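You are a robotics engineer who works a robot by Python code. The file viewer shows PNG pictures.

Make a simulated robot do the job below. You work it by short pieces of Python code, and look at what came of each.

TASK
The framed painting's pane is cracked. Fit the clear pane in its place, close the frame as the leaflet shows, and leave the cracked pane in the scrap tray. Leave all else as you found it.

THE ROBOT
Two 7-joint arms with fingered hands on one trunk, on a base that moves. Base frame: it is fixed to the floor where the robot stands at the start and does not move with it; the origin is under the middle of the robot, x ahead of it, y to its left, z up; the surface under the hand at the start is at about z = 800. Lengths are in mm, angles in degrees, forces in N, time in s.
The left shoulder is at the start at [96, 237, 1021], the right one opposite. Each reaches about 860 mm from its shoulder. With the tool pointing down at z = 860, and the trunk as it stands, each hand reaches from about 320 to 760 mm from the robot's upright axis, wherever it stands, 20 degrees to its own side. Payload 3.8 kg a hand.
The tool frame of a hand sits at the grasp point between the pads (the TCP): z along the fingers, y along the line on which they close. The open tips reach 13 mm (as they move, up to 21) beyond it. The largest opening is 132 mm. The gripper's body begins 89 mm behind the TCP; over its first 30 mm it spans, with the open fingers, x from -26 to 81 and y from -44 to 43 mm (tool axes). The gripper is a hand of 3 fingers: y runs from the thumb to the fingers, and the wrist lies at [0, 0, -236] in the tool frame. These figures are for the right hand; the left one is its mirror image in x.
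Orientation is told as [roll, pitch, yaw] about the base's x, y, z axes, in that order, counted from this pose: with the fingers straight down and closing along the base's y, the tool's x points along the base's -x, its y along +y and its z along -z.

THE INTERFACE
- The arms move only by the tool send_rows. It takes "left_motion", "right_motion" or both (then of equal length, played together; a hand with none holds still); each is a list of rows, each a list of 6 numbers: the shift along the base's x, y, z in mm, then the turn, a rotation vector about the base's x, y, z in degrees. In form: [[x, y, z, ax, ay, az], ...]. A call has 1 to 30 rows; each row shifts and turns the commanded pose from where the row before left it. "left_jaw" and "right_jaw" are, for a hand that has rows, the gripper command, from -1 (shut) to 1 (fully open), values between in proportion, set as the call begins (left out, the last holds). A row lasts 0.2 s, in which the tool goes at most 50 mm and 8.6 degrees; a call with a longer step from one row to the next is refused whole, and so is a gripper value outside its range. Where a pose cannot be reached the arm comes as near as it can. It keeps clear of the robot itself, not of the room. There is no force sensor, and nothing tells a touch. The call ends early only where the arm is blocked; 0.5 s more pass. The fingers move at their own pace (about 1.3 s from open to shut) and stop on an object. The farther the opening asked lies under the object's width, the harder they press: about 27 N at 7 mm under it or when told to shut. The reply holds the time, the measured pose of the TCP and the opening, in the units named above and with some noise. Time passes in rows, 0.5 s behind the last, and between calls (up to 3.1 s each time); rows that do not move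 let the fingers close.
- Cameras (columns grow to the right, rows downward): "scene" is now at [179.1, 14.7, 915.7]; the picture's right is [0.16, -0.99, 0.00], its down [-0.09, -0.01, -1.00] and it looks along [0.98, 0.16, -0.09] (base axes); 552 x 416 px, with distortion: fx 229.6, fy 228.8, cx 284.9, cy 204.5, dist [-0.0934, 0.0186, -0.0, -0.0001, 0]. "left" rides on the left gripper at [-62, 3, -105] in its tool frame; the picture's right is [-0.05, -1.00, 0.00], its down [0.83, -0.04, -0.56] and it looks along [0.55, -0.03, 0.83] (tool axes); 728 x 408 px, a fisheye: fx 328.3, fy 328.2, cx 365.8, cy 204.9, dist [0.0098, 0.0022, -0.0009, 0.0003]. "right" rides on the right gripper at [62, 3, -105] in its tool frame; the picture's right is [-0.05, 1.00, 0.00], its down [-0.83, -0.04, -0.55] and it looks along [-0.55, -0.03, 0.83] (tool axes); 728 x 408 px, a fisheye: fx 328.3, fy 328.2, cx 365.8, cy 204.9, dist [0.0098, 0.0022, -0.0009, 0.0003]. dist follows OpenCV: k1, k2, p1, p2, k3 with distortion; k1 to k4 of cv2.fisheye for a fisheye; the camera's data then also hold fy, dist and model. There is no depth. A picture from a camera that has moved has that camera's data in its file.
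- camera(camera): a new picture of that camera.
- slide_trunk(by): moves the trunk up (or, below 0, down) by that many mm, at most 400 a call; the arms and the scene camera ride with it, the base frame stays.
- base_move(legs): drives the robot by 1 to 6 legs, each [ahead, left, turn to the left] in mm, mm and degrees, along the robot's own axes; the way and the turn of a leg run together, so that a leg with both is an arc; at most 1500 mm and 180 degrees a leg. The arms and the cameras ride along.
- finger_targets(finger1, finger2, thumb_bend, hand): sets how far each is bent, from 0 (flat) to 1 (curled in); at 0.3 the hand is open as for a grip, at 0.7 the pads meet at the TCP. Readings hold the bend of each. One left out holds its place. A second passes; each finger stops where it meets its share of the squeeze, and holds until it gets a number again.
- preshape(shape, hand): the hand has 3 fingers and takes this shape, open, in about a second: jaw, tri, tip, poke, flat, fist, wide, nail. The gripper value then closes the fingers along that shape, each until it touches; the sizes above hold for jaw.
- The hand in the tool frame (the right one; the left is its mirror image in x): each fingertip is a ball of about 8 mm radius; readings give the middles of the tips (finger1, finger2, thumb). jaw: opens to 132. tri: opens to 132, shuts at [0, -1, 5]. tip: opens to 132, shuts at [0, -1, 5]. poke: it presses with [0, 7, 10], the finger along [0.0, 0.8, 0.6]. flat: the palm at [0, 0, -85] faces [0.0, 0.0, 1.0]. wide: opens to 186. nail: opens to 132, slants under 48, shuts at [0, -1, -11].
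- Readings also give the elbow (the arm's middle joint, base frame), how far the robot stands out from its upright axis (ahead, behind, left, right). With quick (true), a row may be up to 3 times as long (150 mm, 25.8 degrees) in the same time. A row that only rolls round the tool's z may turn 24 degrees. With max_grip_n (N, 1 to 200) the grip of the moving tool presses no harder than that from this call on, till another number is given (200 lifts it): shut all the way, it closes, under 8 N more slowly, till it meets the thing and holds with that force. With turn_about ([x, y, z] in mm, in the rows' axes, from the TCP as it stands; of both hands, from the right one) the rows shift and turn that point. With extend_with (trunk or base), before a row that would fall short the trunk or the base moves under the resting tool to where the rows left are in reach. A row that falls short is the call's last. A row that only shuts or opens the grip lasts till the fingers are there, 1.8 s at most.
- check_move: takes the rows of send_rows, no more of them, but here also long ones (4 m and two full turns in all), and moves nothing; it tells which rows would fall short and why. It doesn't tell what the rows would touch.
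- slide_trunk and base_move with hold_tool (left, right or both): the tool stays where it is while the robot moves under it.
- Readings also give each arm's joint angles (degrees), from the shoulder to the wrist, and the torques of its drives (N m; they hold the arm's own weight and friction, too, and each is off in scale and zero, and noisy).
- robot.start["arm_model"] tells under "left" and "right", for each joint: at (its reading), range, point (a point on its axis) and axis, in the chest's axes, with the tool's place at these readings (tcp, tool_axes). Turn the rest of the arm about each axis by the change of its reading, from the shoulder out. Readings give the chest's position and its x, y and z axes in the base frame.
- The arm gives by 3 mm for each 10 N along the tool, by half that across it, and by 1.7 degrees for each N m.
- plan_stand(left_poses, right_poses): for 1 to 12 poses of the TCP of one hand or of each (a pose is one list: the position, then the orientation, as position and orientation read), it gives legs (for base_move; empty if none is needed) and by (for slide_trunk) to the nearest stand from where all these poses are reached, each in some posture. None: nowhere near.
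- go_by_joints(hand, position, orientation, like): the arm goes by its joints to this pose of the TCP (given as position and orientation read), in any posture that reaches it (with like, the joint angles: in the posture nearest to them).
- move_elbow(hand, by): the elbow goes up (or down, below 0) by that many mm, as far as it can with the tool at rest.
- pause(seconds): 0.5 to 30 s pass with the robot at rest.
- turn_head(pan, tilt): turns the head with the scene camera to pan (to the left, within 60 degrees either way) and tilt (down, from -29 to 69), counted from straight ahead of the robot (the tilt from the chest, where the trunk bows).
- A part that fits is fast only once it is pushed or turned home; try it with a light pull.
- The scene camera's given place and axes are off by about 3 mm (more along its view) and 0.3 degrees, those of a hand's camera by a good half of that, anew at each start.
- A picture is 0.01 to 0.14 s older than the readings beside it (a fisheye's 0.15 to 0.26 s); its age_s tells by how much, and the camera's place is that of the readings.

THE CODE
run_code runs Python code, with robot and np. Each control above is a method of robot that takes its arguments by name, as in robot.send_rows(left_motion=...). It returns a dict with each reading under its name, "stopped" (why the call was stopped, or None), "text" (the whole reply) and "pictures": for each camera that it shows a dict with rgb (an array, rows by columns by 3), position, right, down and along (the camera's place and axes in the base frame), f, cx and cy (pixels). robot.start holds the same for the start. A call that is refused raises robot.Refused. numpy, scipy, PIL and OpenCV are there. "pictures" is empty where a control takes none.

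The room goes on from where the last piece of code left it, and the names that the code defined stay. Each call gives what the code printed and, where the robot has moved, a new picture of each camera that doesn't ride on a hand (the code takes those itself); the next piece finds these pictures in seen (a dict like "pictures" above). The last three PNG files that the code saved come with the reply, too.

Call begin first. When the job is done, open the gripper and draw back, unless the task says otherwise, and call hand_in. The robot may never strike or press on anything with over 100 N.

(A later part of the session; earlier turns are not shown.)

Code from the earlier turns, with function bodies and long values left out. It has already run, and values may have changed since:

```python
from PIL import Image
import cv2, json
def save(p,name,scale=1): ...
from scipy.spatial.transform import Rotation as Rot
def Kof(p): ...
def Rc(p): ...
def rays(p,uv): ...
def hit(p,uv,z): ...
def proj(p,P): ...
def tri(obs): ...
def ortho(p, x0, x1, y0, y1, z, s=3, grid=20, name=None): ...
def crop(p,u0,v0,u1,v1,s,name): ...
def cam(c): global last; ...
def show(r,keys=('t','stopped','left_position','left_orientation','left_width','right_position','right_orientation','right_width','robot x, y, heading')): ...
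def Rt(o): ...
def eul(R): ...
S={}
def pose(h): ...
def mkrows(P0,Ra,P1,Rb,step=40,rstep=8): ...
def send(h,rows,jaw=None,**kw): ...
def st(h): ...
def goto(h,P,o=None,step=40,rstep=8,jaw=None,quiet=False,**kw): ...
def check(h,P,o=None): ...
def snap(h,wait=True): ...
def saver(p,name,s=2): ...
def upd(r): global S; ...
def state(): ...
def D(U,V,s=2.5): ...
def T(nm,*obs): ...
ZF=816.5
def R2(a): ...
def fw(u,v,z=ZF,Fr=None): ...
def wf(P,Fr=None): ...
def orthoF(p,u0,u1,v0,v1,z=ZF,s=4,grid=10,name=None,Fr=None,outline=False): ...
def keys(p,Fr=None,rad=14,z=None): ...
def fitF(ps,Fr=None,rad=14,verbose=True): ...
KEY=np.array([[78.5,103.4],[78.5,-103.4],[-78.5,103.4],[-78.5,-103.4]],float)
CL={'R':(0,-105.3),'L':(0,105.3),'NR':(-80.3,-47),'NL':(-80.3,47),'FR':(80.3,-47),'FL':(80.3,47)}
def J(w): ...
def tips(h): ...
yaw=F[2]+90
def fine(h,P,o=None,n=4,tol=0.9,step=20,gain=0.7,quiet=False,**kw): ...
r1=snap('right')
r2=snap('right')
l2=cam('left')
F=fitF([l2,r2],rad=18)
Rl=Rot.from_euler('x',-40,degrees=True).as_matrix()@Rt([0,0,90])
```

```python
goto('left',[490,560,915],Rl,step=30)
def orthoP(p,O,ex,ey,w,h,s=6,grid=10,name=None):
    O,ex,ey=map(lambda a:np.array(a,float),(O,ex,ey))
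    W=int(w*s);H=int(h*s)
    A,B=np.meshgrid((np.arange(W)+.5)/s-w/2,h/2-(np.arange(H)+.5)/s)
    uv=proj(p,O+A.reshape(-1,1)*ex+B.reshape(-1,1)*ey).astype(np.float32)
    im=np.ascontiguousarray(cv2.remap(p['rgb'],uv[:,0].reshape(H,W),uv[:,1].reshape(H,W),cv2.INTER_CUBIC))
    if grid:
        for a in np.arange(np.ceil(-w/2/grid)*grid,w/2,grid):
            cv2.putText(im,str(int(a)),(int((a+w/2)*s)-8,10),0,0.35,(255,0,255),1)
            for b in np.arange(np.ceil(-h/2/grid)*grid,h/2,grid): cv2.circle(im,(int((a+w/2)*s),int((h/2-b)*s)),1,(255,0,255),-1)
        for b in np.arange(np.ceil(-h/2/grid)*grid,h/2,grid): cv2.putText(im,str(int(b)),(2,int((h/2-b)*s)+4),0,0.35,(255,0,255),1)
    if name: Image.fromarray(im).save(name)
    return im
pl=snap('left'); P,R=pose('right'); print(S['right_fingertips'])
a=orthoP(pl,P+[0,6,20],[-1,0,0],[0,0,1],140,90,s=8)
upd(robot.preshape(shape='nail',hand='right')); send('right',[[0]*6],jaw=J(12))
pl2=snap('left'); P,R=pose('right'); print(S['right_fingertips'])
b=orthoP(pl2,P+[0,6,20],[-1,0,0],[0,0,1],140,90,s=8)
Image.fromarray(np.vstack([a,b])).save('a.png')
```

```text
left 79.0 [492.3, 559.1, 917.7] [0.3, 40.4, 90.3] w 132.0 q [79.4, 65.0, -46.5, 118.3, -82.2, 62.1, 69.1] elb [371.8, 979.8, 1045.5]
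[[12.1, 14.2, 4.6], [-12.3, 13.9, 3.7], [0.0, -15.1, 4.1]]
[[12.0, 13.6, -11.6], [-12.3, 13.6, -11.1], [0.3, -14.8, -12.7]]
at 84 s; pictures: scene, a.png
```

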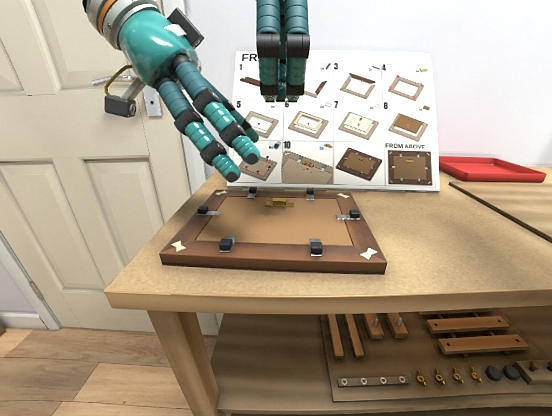

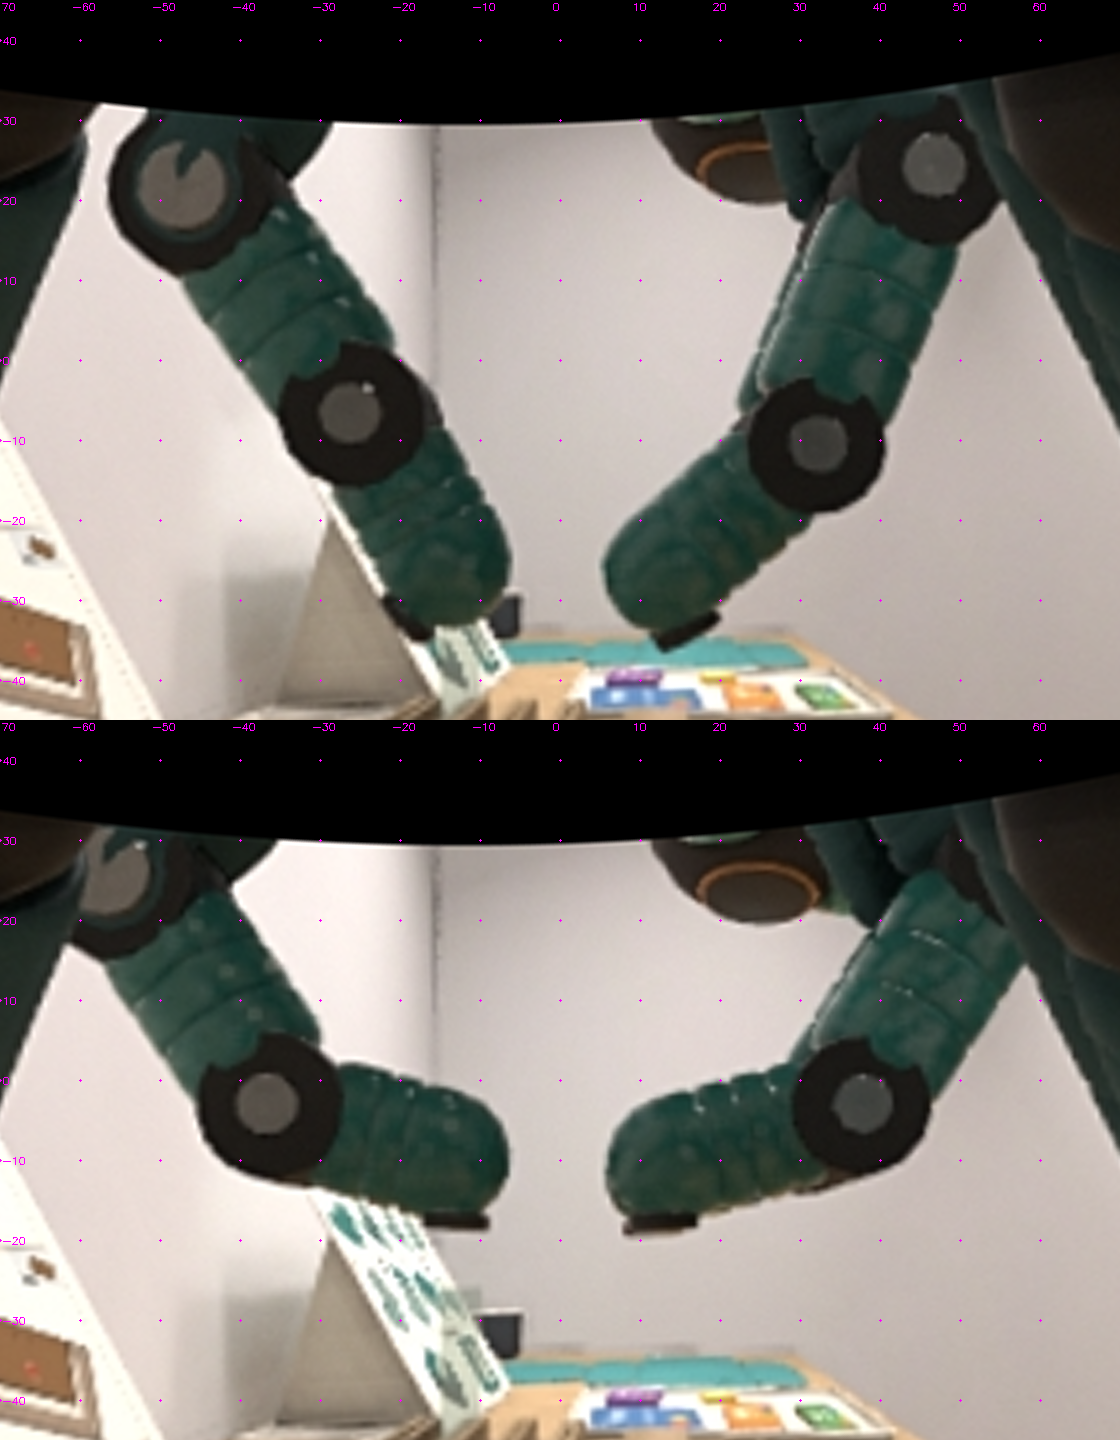

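```python
goto('right',fw(0,-125,900),[0,0,F[2]],step=40,jaw=J(30))
goto('left',fw(0,20,880),[0,0,F[2]+90],step=30)
r2=snap('right'); l2=cam('left')
print(fitF([r2]),fitF([l2]))
fine('left',fw(0,20,838),[0,0,F[2]+90])
print(tips('left'))
def tq(h): return np.array(S[h+'_joint torques'])
for i in range(7):
    send('left',[[0,0,-2,0,0,0],[0]*6]); print(S['left_position'],S['left_orientation'],tips('left')[:,2],tq('left'))
saver(cam('right'),'a.png')
```

```text
right 87.3 [493.5, 401.5, 902.9] [0.3, 0.1, -7.0] w 28.8 q [101.4, 57.0, -63.7, 110.2, 92.3, -95.2, -10.2] elb [377.2, 126.1, 1109.9]
left 88.9 [506.7, 541.6, 878.7] [0.3, -0.1, 83.5] w 132.0 q [103.9, 42.5, -67.0, 101.0, -91.8, 94.7, 77.3] elb [446.2, 835.5, 1094.1]
[[76.4, 99.9, 154.2], [76.3, -105.6, 126.4], None, None]
[None, [79.0, -102.1, 137.7], None, [-77.8, -103.5, 160.0]]
[503.85616881 521.3327972   -6.88102821] [506.0733234  524.53898817  -6.36276622]
left 91.0 [508.4, 544.5, 838.3] [-0.5, -0.1, 83.0] w 132.0 q [101.0, 41.8, -70.5, 100.9, -95.9, 90.4, 76.6] elb [446.2, 837.2, 1075.3]
[[437.3 565.8 833. ]
 [433.1 541.4 832.6]
 [582.4 534.8 835.2]]
[509.5, 543.6, 836.7] [-0.5, -0.1, 83.0] [831.4 831.  833.6] [14.06  3.74  6.42  0.15 -0.05  0.04  0.  ]
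[509.7, 543.5, 835.2] [-0.5, -0.1, 83.0] [829.9 829.5 832.1] [ 1.433e+01  3.580e+00  6.330e+00  4.000e-01 -5.000e-02 -1.000e-02
  1.000e-02]
[510.0, 543.4, 832.6] [-0.5, -0.1, 83.0] [827.3 826.9 829.5] [ 1.391e+01  3.590e+00  6.540e+00  1.600e-01 -4.000e-02 -3.000e-02
  1.000e-02]
[509.4, 544.1, 831.7] [-0.5, -0.1, 83.0] [826.4 826.  828.6] [ 1.41e+01  3.65e+00  6.37e+00  4.80e-01  0.00e+00 -1.00e-02 -1.00e-02]
[508.5, 543.9, 829.5] [-0.5, -0.1, 83.0] [824.2 823.8 826.4] [14.    3.73  6.39  0.2  -0.1  -0.02 -0.03]
[509.5, 542.8, 829.3] [-0.3, -0.1, 83.1] [824.2 823.9 825.9] [ 1.366e+01  3.380e+00  5.770e+00  1.100e-01  3.000e-02  1.600e-01
 -1.000e-02]
[509.5, 542.7, 828.8] [-0.2, -0.1, 83.1] [823.9 823.5 825.3] [ 1.255e+01  3.230e+00  4.850e+00  1.200e-01 -3.000e-02 -6.000e-02
 -1.000e-02]
at 95 s; pictures: scene, a.png
```

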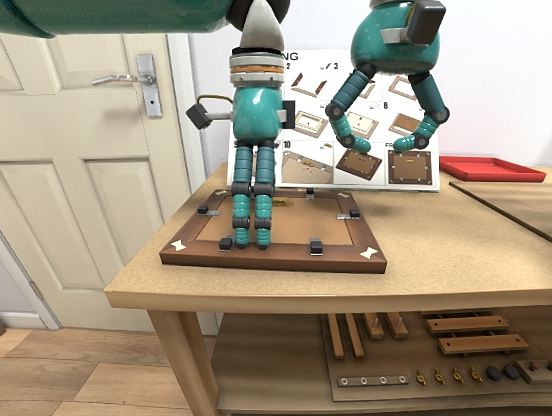

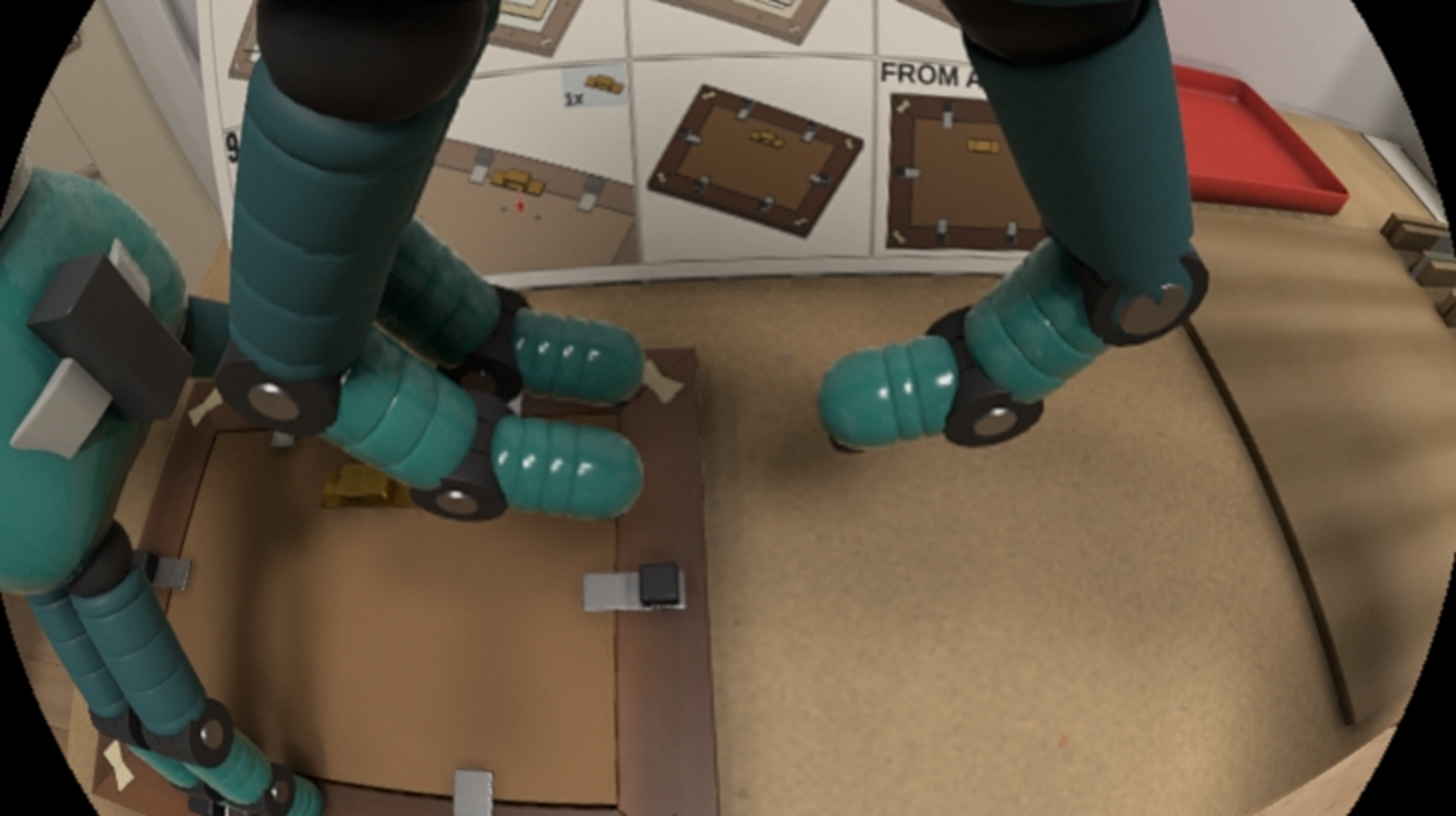

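```python
np.set_printoptions(suppress=True,precision=2,linewidth=160)
goto('left',fw(0,20,880),step=20,quiet=True)
goto('left',fw(-20,230,960),step=45,quiet=True)
upd(robot.preshape(shape='jaw',hand='right')); send('right',[[0]*6],jaw=1)
CAL={'right':[],'left':[]}
def calshot(h,P,o):
    r=goto(h,P,o,step=45,quiet=True); p=snap(h); P_,R_=pose(h); CAL[h].append((p,P_,R_)); 
    ks=keys(p,rad=18); print(h,np.round(P_),o,[None if k is None else np.round(k[:2],1).tolist() for k in ks])
for P,o in [(fw(-40,0,930),[0,0,-7]),(fw(-20,0,960),[0,10,-7]),(fw(-80,-60,900),[0,0,30]),(fw(0,-90,900),[0,0,83]),(fw(0,-60,930),[0,-10,83]),(fw(30,-70,900),[0,0,120]),(fw(-50,60,900),[0,0,-45]),(fw(0,70,900),[0,0,-90])]:
    calshot('right',P,o)
goto('right',fw(-20,-60,950),[0,0,0],step=45,quiet=True)
goto('right',fw(-20,-230,960),[0,0,60],step=45,quiet=True)
for P,o in [(fw(0,90,900),[0,0,83]),(fw(0,60,930),[0,-10,83]),(fw(-60,70,900),[0,0,130]),(fw(-40,0,930),[0,0,165]),(fw(30,70,900),[0,0,45]),(fw(30,0,920),[0,0,0]),(fw(0,-40,920),[0,0,-50])]:
    calshot('left',P,o)
goto('left',fw(0,140,930),[0,0,83],step=45)
```

```text
right [467. 528. 931.] [0, 0, -7] [[78.2, 102.4], [78.7, -103.8], [-78.3, 101.3], [-77.9, -104.7]]
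right [483. 526. 959.] [0, 10, -7] [[76.9, 101.1], [77.0, -104.0], [-78.7, 100.2], [-78.5, -104.7]]
right [420. 474. 900.] [0, 0, 30] [[76.9, 101.1], [75.9, -103.3], None, [-79.3, -103.8]]
right [497. 432. 901.] [0, 0, 83] [[79.1, 103.1], [78.5, -102.8], [-77.3, 102.4], [-77.4, -103.7]]
right [500. 466. 929.] [0, -10, 83] [[78.1, 103.3], [77.6, -102.2], [-78.1, 103.0], [-78.5, -102.6]]
right [528. 451. 901.] [0, 0, 120] [[77.3, 103.5], [78.1, -102.7], [-78.0, 103.1], [-77.8, -104.1]]
right [465. 590. 901.] [0, 0, -45] [None, [76.4, -104.7], [-80.0, 100.3], None]
right [517. 593. 900.] [0, 0, -90] [[75.0, 102.4], [75.5, -102.4], [-80.1, 101.4], [-80.2, -103.7]]
left [518. 615. 901.] [0, 0, 83] [[78.4, 103.6], [78.9, -102.6], [-78.4, 102.4], [-77.8, -103.6]]
left [510. 583. 932.] [0, -10, 83] [[79.0, 104.9], [79.1, -101.4], [-78.2, 103.8], [-77.8, -102.5]]
left [456. 600. 899.] [0, 0, 130] [[80.5, 104.4], [80.2, -102.7], [-77.2, 103.3], None]
left [467. 528. 930.] [0, 0, 165] [[77.3, 103.9], [77.5, -103.1], [-79.8, 103.0], [-79.5, -104.4]]
left [545. 589. 900.] [0, 0, 45] [[79.0, 103.8], None, [-77.7, 103.0], [-77.3, -103.1]]
left [536. 521. 922.] [0, 0, 0] [[79.7, 103.4], [80.6, -103.9], [-77.1, 102.0], [-76.4, -105.2]]
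left [501. 484. 919.] [0, 0, -50] [None, None, [-76.5, 102.8], [-76.3, -103.4]]
left 140.9 [522.3, 663.0, 929.6] [-0.1, 0.2, 83.4] w 132.0 q [107.7, 64.6, -69.1, 108.7, -81.9, 92.3, 65.4] elb [401.1, 937.9, 1147.5]
at 141 s; pictures: scene
```

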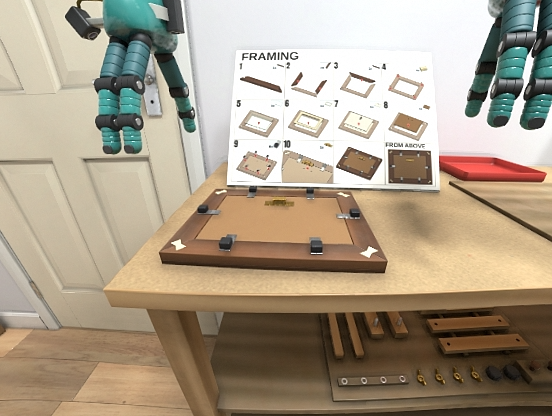

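```python
from scipy.optimize import least_squares
OBS=[]
for h in CAL:
    for p,P_,R_ in CAL[h]:
        for i,k in enumerate(keys(p,rad=18)):
            if k: OBS.append((h,p,i,proj(p,fw(k[0],k[1]))[0]))
def corr(p,c):
    q=dict(p); R=Rc(p); q['position']=np.array(p['position'])+R@c[:3]
    R=R@Rot.from_rotvec(c[3:6],degrees=True).as_matrix(); q['right'],q['down'],q['along']=R.T
    return q
def res(x):
    C={'right':x[:6],'left':x[6:12]}; Fr=x[12:15]; z=x[15]; ku,kv=x[16:18]
    e=[proj(corr(p,C[h]),fw(np.sign(KEY[i,0])*ku,np.sign(KEY[i,1])*kv,z,Fr))[0]-uv for h,p,i,uv in OBS]
    return np.r_[np.ravel(e)/0.8,x[0:3]/2,x[3:6]/.25,x[6:9]/2,x[9:12]/.25]
x0=np.r_[np.zeros(12),F,ZF,78.5,103.4]
print(np.sqrt(np.mean(res(x0)[:-12]**2))*.8)
sol=least_squares(res,x0); print(sol.x, np.sqrt(np.mean(sol.fun[:-12]**2))*.8)
print((sol.fun[:-12]*.8).reshape(-1,2).T)
```

```text
1.515824422244103
[  1.49   2.31  -1.75   0.13  -0.14   0.17  -0.35   1.58   0.45  -0.18  -0.1    0.28 505.87 523.43  -7.   819.67  77.58 102.27] 0.9461705992045926
[[-1.02 -0.55 -0.54  0.59  0.23 -0.02  0.94  0.72 -0.13 -1.09 -1.61  0.73  0.07  0.47 -0.33 -0.29 -1.48 -0.61 -2.25 -0.61 -0.62 -0.06 -1.69  1.14  2.54  1.88
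   1.09  1.34  1.09  0.34  0.02 -0.4   0.   -0.49 -0.28 -0.47  0.11 -1.74 -1.46 -1.76 -0.07  0.08  0.57  0.95  0.74 -0.2   0.55  0.36 -0.27 -0.4  -1.24  2.23
   2.76]
 [-0.8  -1.06 -0.47 -0.66 -0.19 -0.07 -0.41 -0.37  0.87  1.47  2.23 -0.27 -0.54 -0.05  0.57 -0.28 -0.45 -0.25 -0.57 -0.8   0.   -0.11  1.11  0.19  0.19  0.62
   0.71 -1.01 -0.    0.17  0.17 -0.94 -0.01  0.6   0.69 -0.17  0.27 -1.65 -0.85 -2.4  -0.8  -0.39 -0.49 -0.44  0.91  0.67  0.32  1.09  1.52  0.73  0.45  0.6
   0.44]]
at 141 s; pictures: none, as the robot has not moved
```

```python
def res2(x): return np.r_[res(x),(x[15]-816.5)/0.3]
sol=least_squares(res2,x0); print(sol.x, np.sqrt(np.mean(sol.fun[:-13]**2))*.8)
CC={'right':sol.x[:6],'left':sol.x[6:12]}
def drawtips(p,h,P,R,ft,s=3):
    im=cv2.resize(p['rgb'],None,fx=s,fy=s,interpolation=cv2.INTER_CUBIC)
    for c,col in [(np.zeros(6),(255,0,0)),(CC[h],(255,255,0))]:
        q=corr(p,c)
        for t in ft:
            X=P+R@np.array(t); d=X-q['position']; d/=np.linalg.norm(d)
            a=np.cross(d,[0,0,1.]);a/=np.linalg.norm(a);b=np.cross(d,a)
            for th in np.linspace(0,2*np.pi,40):
                u=proj(q,X+8*(a*np.cos(th)+b*np.sin(th)))[0]
                cv2.circle(im,(int((u[0]+.5)*s),int((u[1]+.5)*s)),1,col,-1)
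    return im[::-1,::-1]
send('right',[[0]*6],jaw=J(25)); send('left',[[0]*6],jaw=J(25))
ims=[]
for h in ['right','left']:
    p=snap(h); P,R=pose(h); ims.append(drawtips(p,h,P,R,S[h+'_fingertips'],5)[800:1500,1400:2300])
Image.fromarray(np.hstack(ims)).save('a.png')
```

```text
[  1.47   0.77  -0.03   0.14  -0.13   0.17  -0.4    0.06   2.22  -0.17  -0.09   0.28 505.84 523.49  -7.   816.76  77.8  102.52] 0.9773925808435067
at 147 s; pictures: scene, a.png
```

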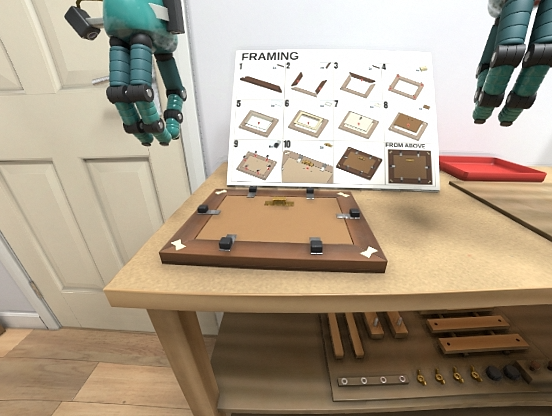

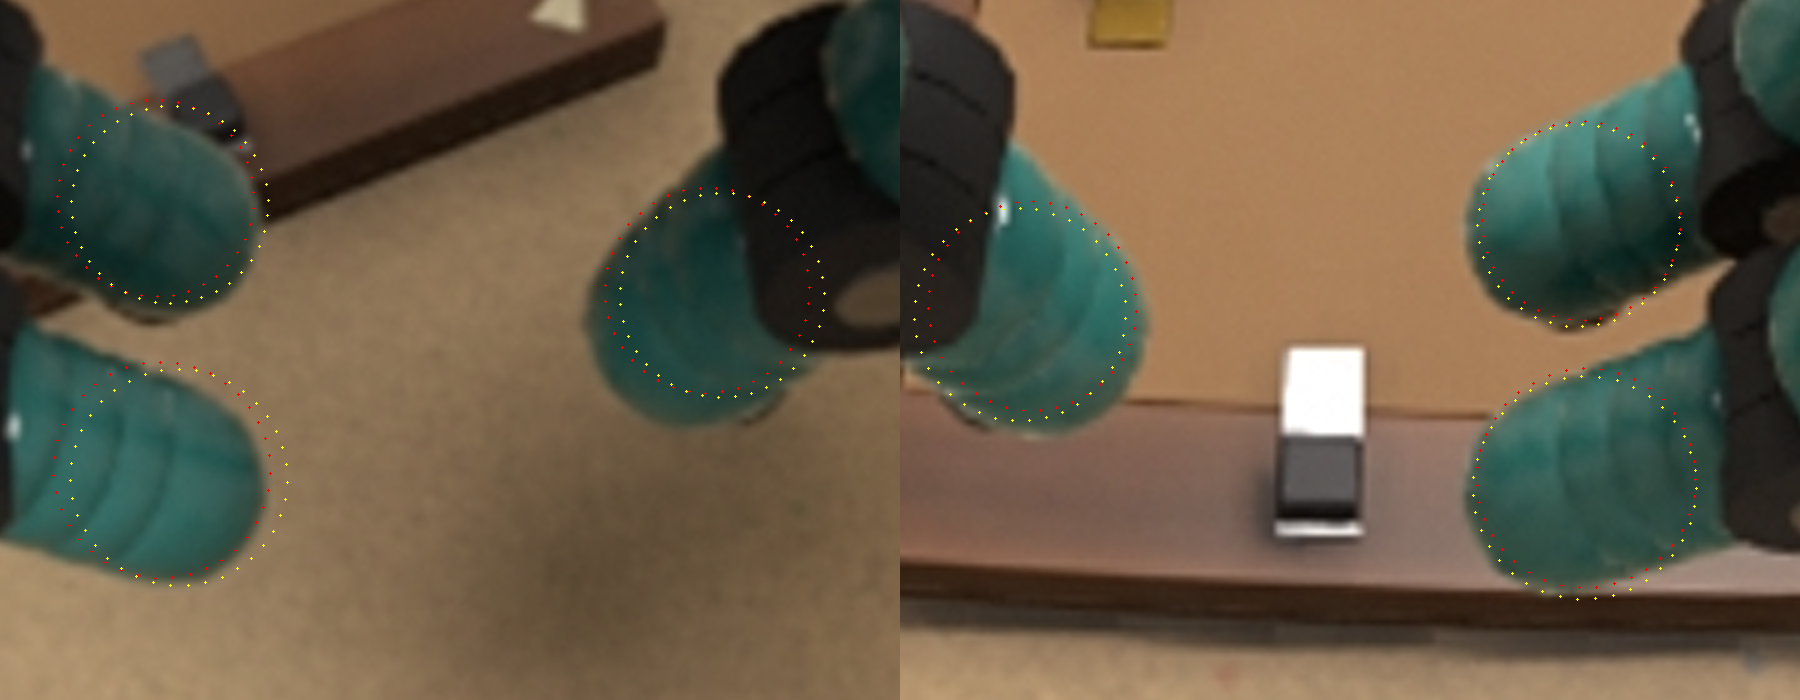

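```python
CC={'right':np.array([-0.7,0.7,0,0,0,0]),'left':np.array([0,0.3,0,0,0,0])}
def cam(c):
    p=robot.camera(camera=c)['pictures'][c]
    return corr(p,CC[c]) if c in CC else p
def snap(h,wait=True):
    if wait: state()
    return cam(h)
F=np.array([505.9,523.5,-7.0])
# force estimate from joint torques
AM=robot.start['arm_model']
def jac(h,Sx=None):
    Sx=S if Sx is None else Sx
    m=AM[h]; q=np.array(Sx[h+'_joint angles'])-m['at']
    pts=np.array(m['point'],float); ax=np.array(m['axis'],float); t=np.array(m['tcp'],float)
    for i in range(7):
        Rr=Rot.from_rotvec(ax[i]/np.linalg.norm(ax[i])*q[i],degrees=True).as_matrix()
        pts[i+1:]=(pts[i+1:]-pts[i])@Rr.T+pts[i]; ax[i+1:]=ax[i+1:]@Rr.T; t=Rr@(t-pts[i])+pts[i]
    C=np.array(Sx['chest axes']).T
    Jv=np.array([C@np.cross(ax[i],t-pts[i]) for i in range(7)])/1000; Jw=ax@C.T
    return Jv,Jw,C@t+Sx['chest position']
print(jac('left')[2],S['left_position'])
def force(h,t0):
    Jv,Jw,_=jac(h); d=tq(h)-t0; w=np.array([1,1,1,1,3,3,3.])
    return -np.linalg.lstsq(Jv*w[:,None],d*w,rcond=None)[0]   # force of the world on the hand
def avgtq(h,n=3):
    a=[]
    for i in range(n): send(h,[[0]*6]); a.append(tq(h))
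    return np.mean(a,0)
send('left',[[0]*6],jaw=1)
goto('left',fw(0,18,880),[0,0,F[2]+90],step=40)
fine('left',fw(0,18,836),[0,1.0,F[2]+90])
upd(robot.preshape(shape='nail',hand='right'))
goto('right',fw(0,-115,880),[0,0,F[2]],step=40,jaw=J(26))
t0L=avgtq('left')
for i in range(5):
    send('left',[[0,0,-3,0,0,0],[0]*6]); print(S['left_position'],force('left',t0L))
fine('right',fw(*CL['R'],832),[0,0,F[2]])
r1=snap('right'); saver(r1,'a.png'); print(tips('right'))
orthoF(r1,-25,25,-130,-70,z=826.3,s=12,grid=5,name='b.png');
```

```text
[523.87 665.54 928.51] [522.3, 663.1, 929.6]
left 149.5 [508.7, 540.4, 879.6] [-0.3, -0.3, 82.8] w 131.8 q [109.5, 43.8, -74.3, 100.9, -88.2, 89.1, 76.9] elb [448.0, 830.4, 1120.7]
left 151.3 [507.6, 541.5, 835.9] [0.1, 1.0, 83.2] w 131.8 q [105.0, 43.3, -76.2, 101.0, -92.2, 84.9, 76.7] elb [444.5, 839.0, 1095.6]
right 154.5 [490.6, 410.2, 879.4] [-0.1, -0.5, -6.8] w 28.3 q [96.7, 53.7, -61.3, 110.9, 87.3, -96.6, -8.5] elb [382.6, 136.7, 1083.8]
[506.6, 541.7, 833.4] [-0.14  0.38  0.63]
[507.6, 542.2, 829.9] [0.02 0.58 0.85]
[507.3, 541.4, 827.9] [-0.07  0.47  2.84]
[507.0, 542.1, 827.1] [ 0.22 -1.19  6.93]
[506.8, 542.1, 827.2] [ 0.23  0.18 13.51]
right 161.5 [492.4, 419.0, 832.3] [0.1, 0.0, -6.8] w 24.6 q [92.8, 50.8, -64.1, 108.9, 82.1, -93.1, -9.1] elb [382.3, 141.6, 1056.5]
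[[482.5 441.6 843.2]
 [506.6 439.2 843.3]
 [489.6 397.  844.1]]
at 162 s; pictures: scene, a.png, b.png
```

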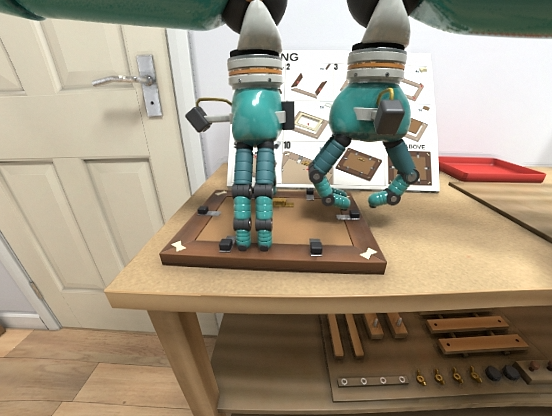

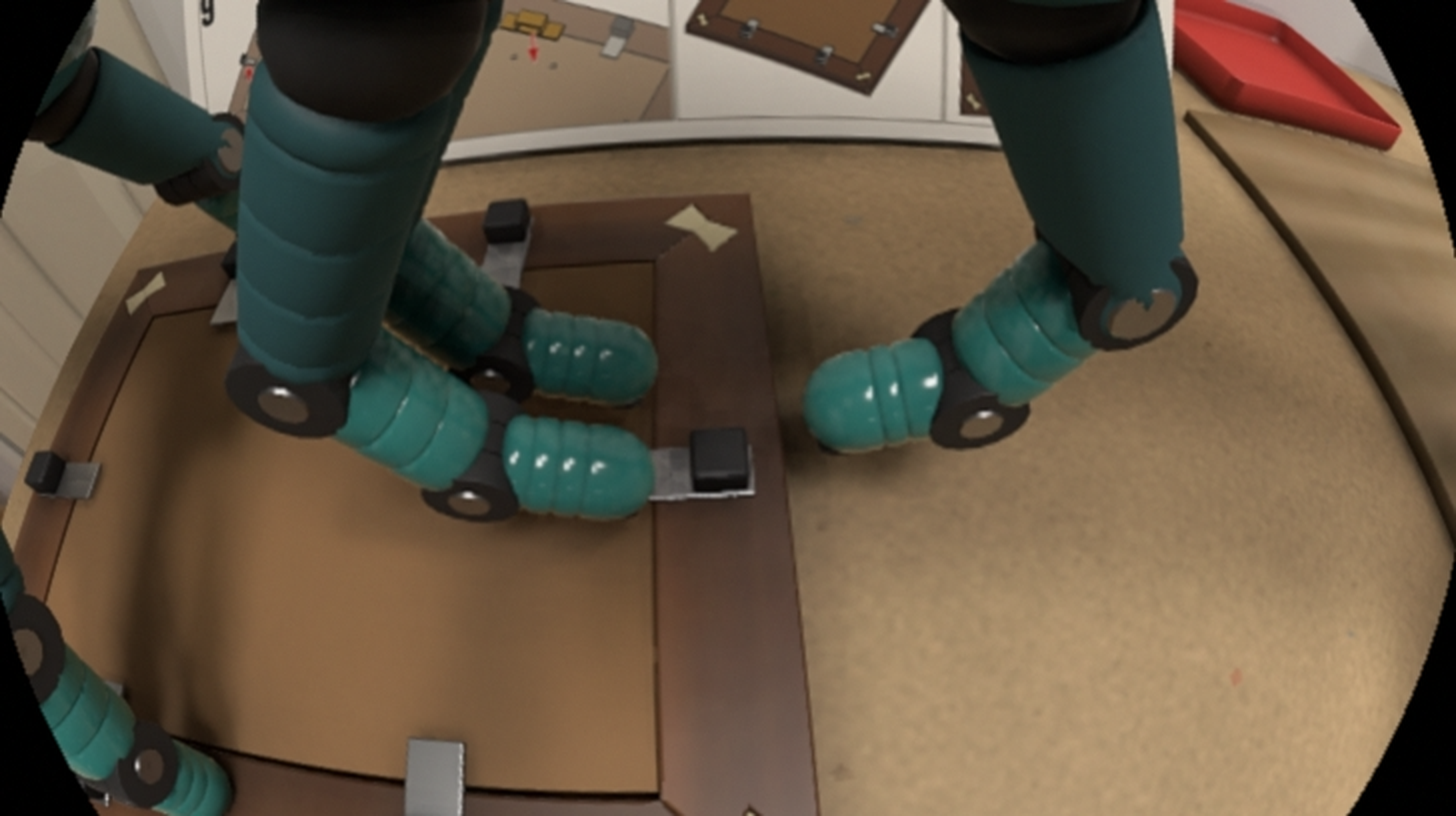

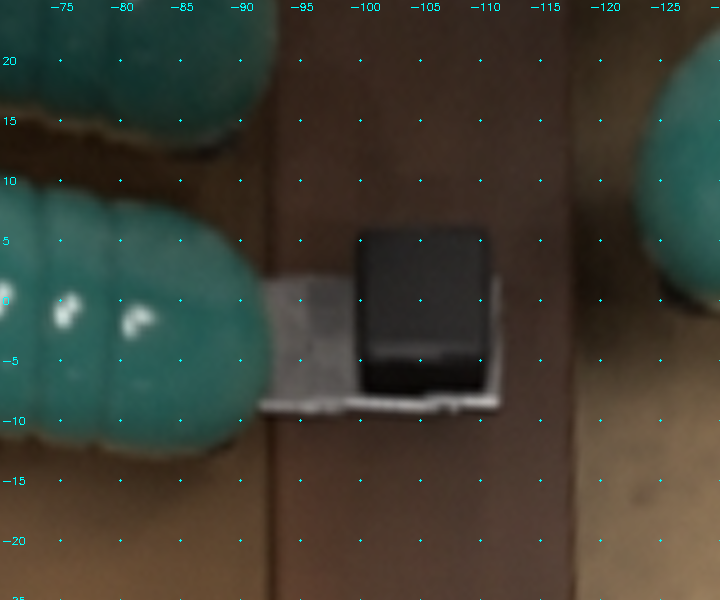

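```python
def descend(h,dz=-1.5,n=8,fmax=3,t0=None,verbose=True):
    t0=avgtq(h,2) if t0 is None else t0
    for i in range(n):
        send(h,[[0,0,dz,0,0,0],[0]*6]); f=force(h,t0)
        if verbose: print(S[h+'_position'],f)
        if f[2]>fmax: break
    return t0
fine('right',fw(0.4,-105.2,819),[0,0,F[2]],step=6)
t0R=descend('right',fmax=2.5)
print(tips('right'))
send('right',[[0]*6],jaw=-1,max_grip_n=20); state(); st('right'); print(tips('right'),S['right_bend'],force('right',t0R))
r1=snap('right'); saver(r1,'a.png'); l1=cam('left'); saver(l1,'b.png')
```

```text
right 164.3 [493.0, 419.1, 818.3] [0.1, -0.2, -6.9] w 24.6 q [92.9, 50.8, -66.0, 108.4, 81.2, -91.3, -9.2] elb [382.3, 140.4, 1055.2]
[493.5, 419.3, 817.5] [-0.    0.19  0.11]
[493.7, 419.8, 816.6] [-0.08  0.4   0.03]
[493.6, 420.3, 815.5] [ 0.06 -0.05  0.31]
[493.2, 420.6, 813.0] [-0.16  0.2   0.37]
[492.1, 419.9, 813.5] [0.26 0.08 0.53]
[495.3, 419.5, 811.4] [0.94 0.73 2.98]
[[485.5 442.1 822.4]
 [509.6 439.7 822.6]
 [492.5 397.5 823.2]]
right 170.8 [495.3, 419.9, 811.8] [0.2, -0.2, -6.9] w 20.7 q [92.2, 50.4, -66.4, 108.1, 80.4, -90.7, -9.4] elb [382.9, 140.7, 1048.6]
[[485.3 440.  822.8]
 [509.8 437.4 823.3]
 [493.1 399.9 822.6]] [0.69, 0.69, 0.53] [0.92 1.49 3.32]
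at 171 s; pictures: scene, a.png, b.png
```

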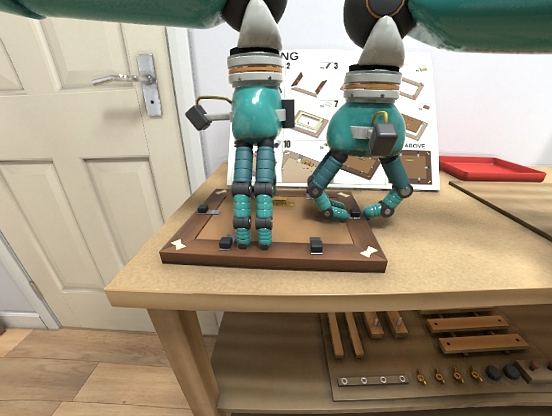

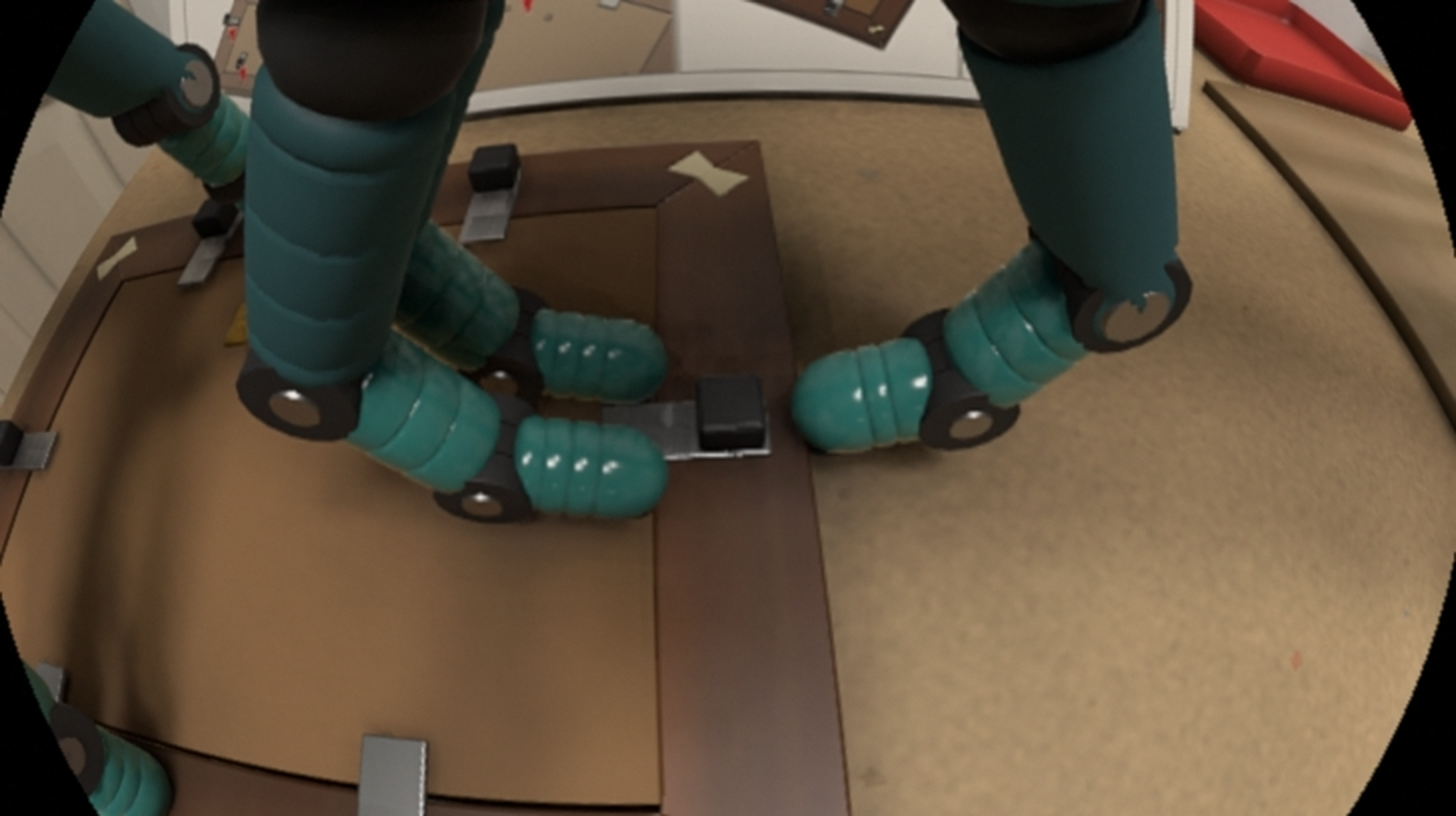

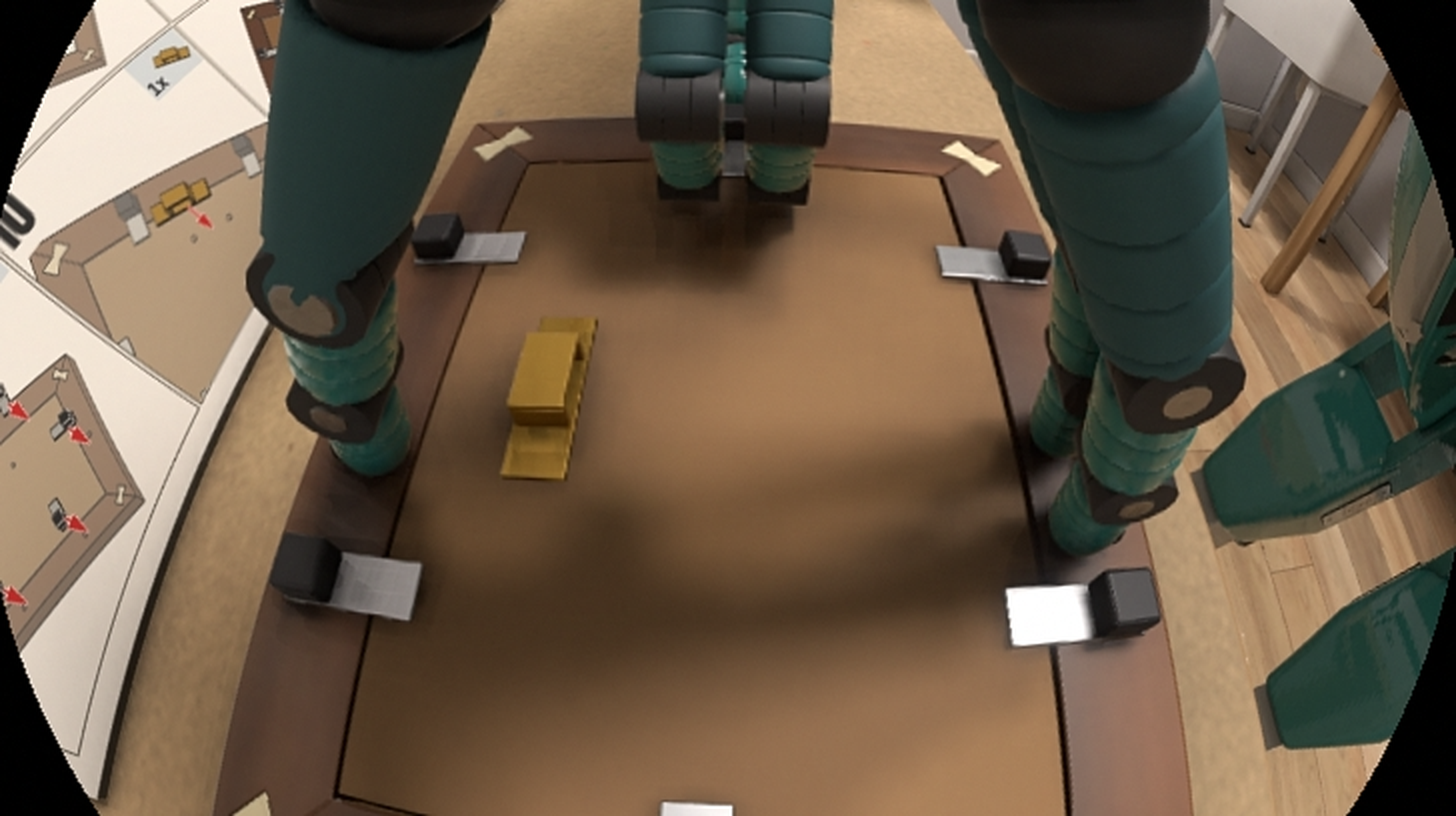

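```python
send('right',[[0]*6],jaw=J(24))
send('right',[[0,0,3,0,0,0]]*2+[[0]*6]); st('right')
send('right',[[0]*6],jaw=J(17)); state()
fine('right',fw(0.0,-105.2,815.3),[0,0,F[2]],step=6,n=6,tol=0.8)
print(tips('right'),force('right',t0R))
r1=snap('right'); crop(dict(rgb=r1['rgb'][::-1,::-1]),270,130,470,290,5,'a.png')
```

```text
right 173.1 [492.6, 419.0, 816.3] [0.1, -0.2, -6.9] w 24.1 q [92.6, 50.6, -66.1, 108.3, 80.9, -91.1, -9.3] elb [383.5, 141.9, 1051.4]
right 179.7 [493.2, 418.0, 815.7] [-0.2, -0.3, -7.1] w 16.8 q [92.4, 50.4, -66.2, 108.4, 80.4, -91.3, -8.7] elb [383.7, 142.8, 1049.5]
[[483.6 435.1 827.4]
 [506.1 433.1 826.4]
 [490.5 400.6 827.6]] [-0.1   0.55  0.23]
at 180 s; pictures: scene, a.png
```

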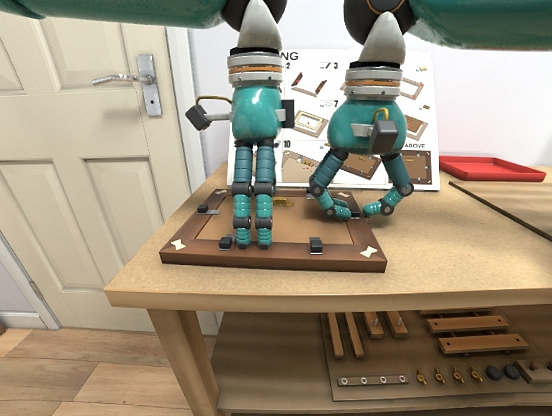

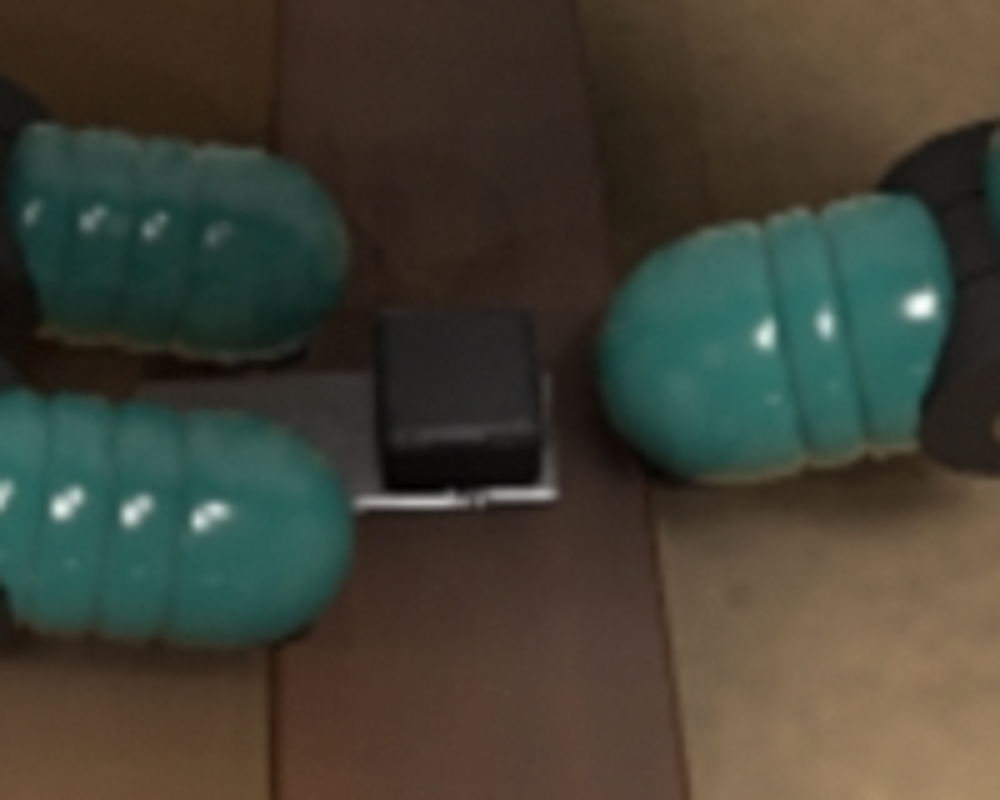

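```python
def zoom(p,name=None,s=5,box=(270,130,470,290)):
    u0,v0,u1,v1=box
    im=np.array(Image.fromarray(p['rgb'][::-1,::-1][v0:v1,u0:u1].copy()).resize((int((u1-u0)*s),int((v1-v0)*s)),Image.BICUBIC))
    im=(255*(im/255.)**0.75).astype(np.uint8)
    if name: Image.fromarray(im).save(name)
    return im
send('right',[[0,1.0,-1.5,0,0,0],[0]*6]); print(S['right_position'],force('right',t0R))
send('right',[[0,0,-1.0,0,0,0],[0]*6]); print(S['right_position'],force('right',t0R))
send('right',[[0]*6],jaw=-1,max_grip_n=20); state(); st('right'); print(tips('right'),S['right_bend'],force('right',t0R))
r1=snap('right'); zoom(r1,'a.png')
```

```text
[492.6, 420.6, 812.8] [0.16 0.47 0.88]
[492.3, 419.3, 812.7] [-0.18  0.23  2.65]
right 183.1 [493.3, 419.2, 812.7] [-0.2, -0.3, -7.1] w 3.5 q [92.3, 50.3, -66.4, 108.3, 80.1, -91.1, -8.7] elb [382.6, 145.4, 1048.2]
[[482.3 423.5 827.1]
 [506.3 427.5 824.2]
 [492.4 407.2 825.7]] [0.78, 0.74, 0.89] [ 0.44 -0.82 -0.27]
at 184 s; pictures: scene, a.png
```

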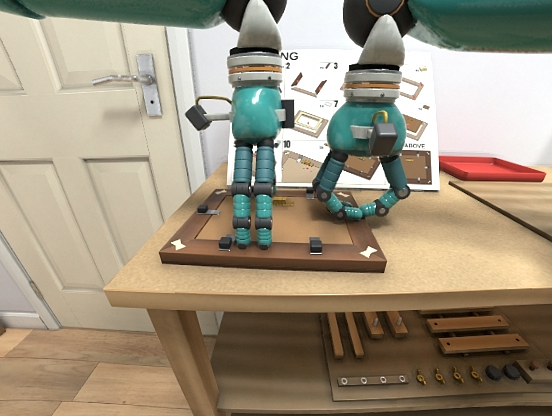

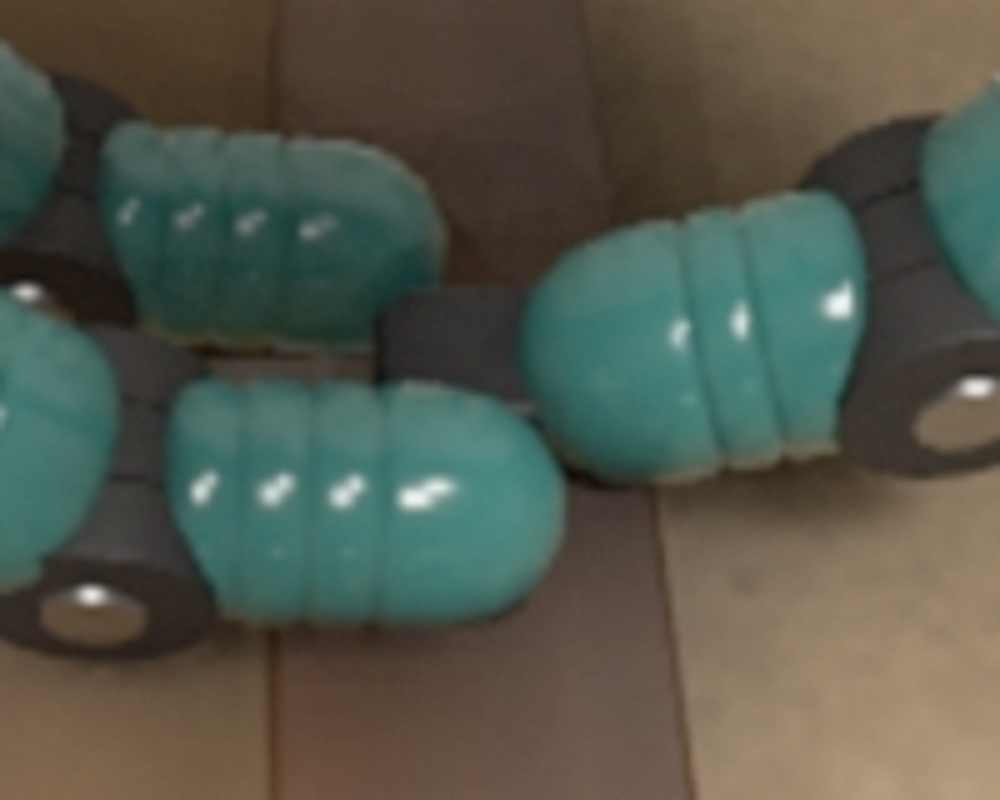

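```python
ims=[]
for i in range(3):
    send('right',[[0,0,0,0,0,5],[0]*6]); print(S['right_position'],S['right_orientation'],tq('right')-t0R,S['right_bend'])
    ims.append(zoom(snap('right'),s=3))
l1=cam('left')
Image.fromarray(np.hstack(ims)).save('a.png'); saver(l1,'b.png')
```

```text
[493.7, 416.3, 811.4] [-0.4, -0.4, -2.8] [ 0.42 -3.47  1.17  1.39  0.65  1.72 -0.26] [0.79, 0.77, 0.9]
[493.8, 416.2, 811.8] [-0.5, -0.1, 2.1] [ 0.76 -3.38  0.77  1.58  0.9   1.21 -0.34] [0.79, 0.77, 0.9]
[494.2, 416.1, 811.8] [-0.4, 0.1, 6.5] [ 1.01 -3.04  0.66  1.64  0.76  1.42 -0.44] [0.78, 0.77, 0.89]
at 187 s; pictures: scene, a.png, b.png
```

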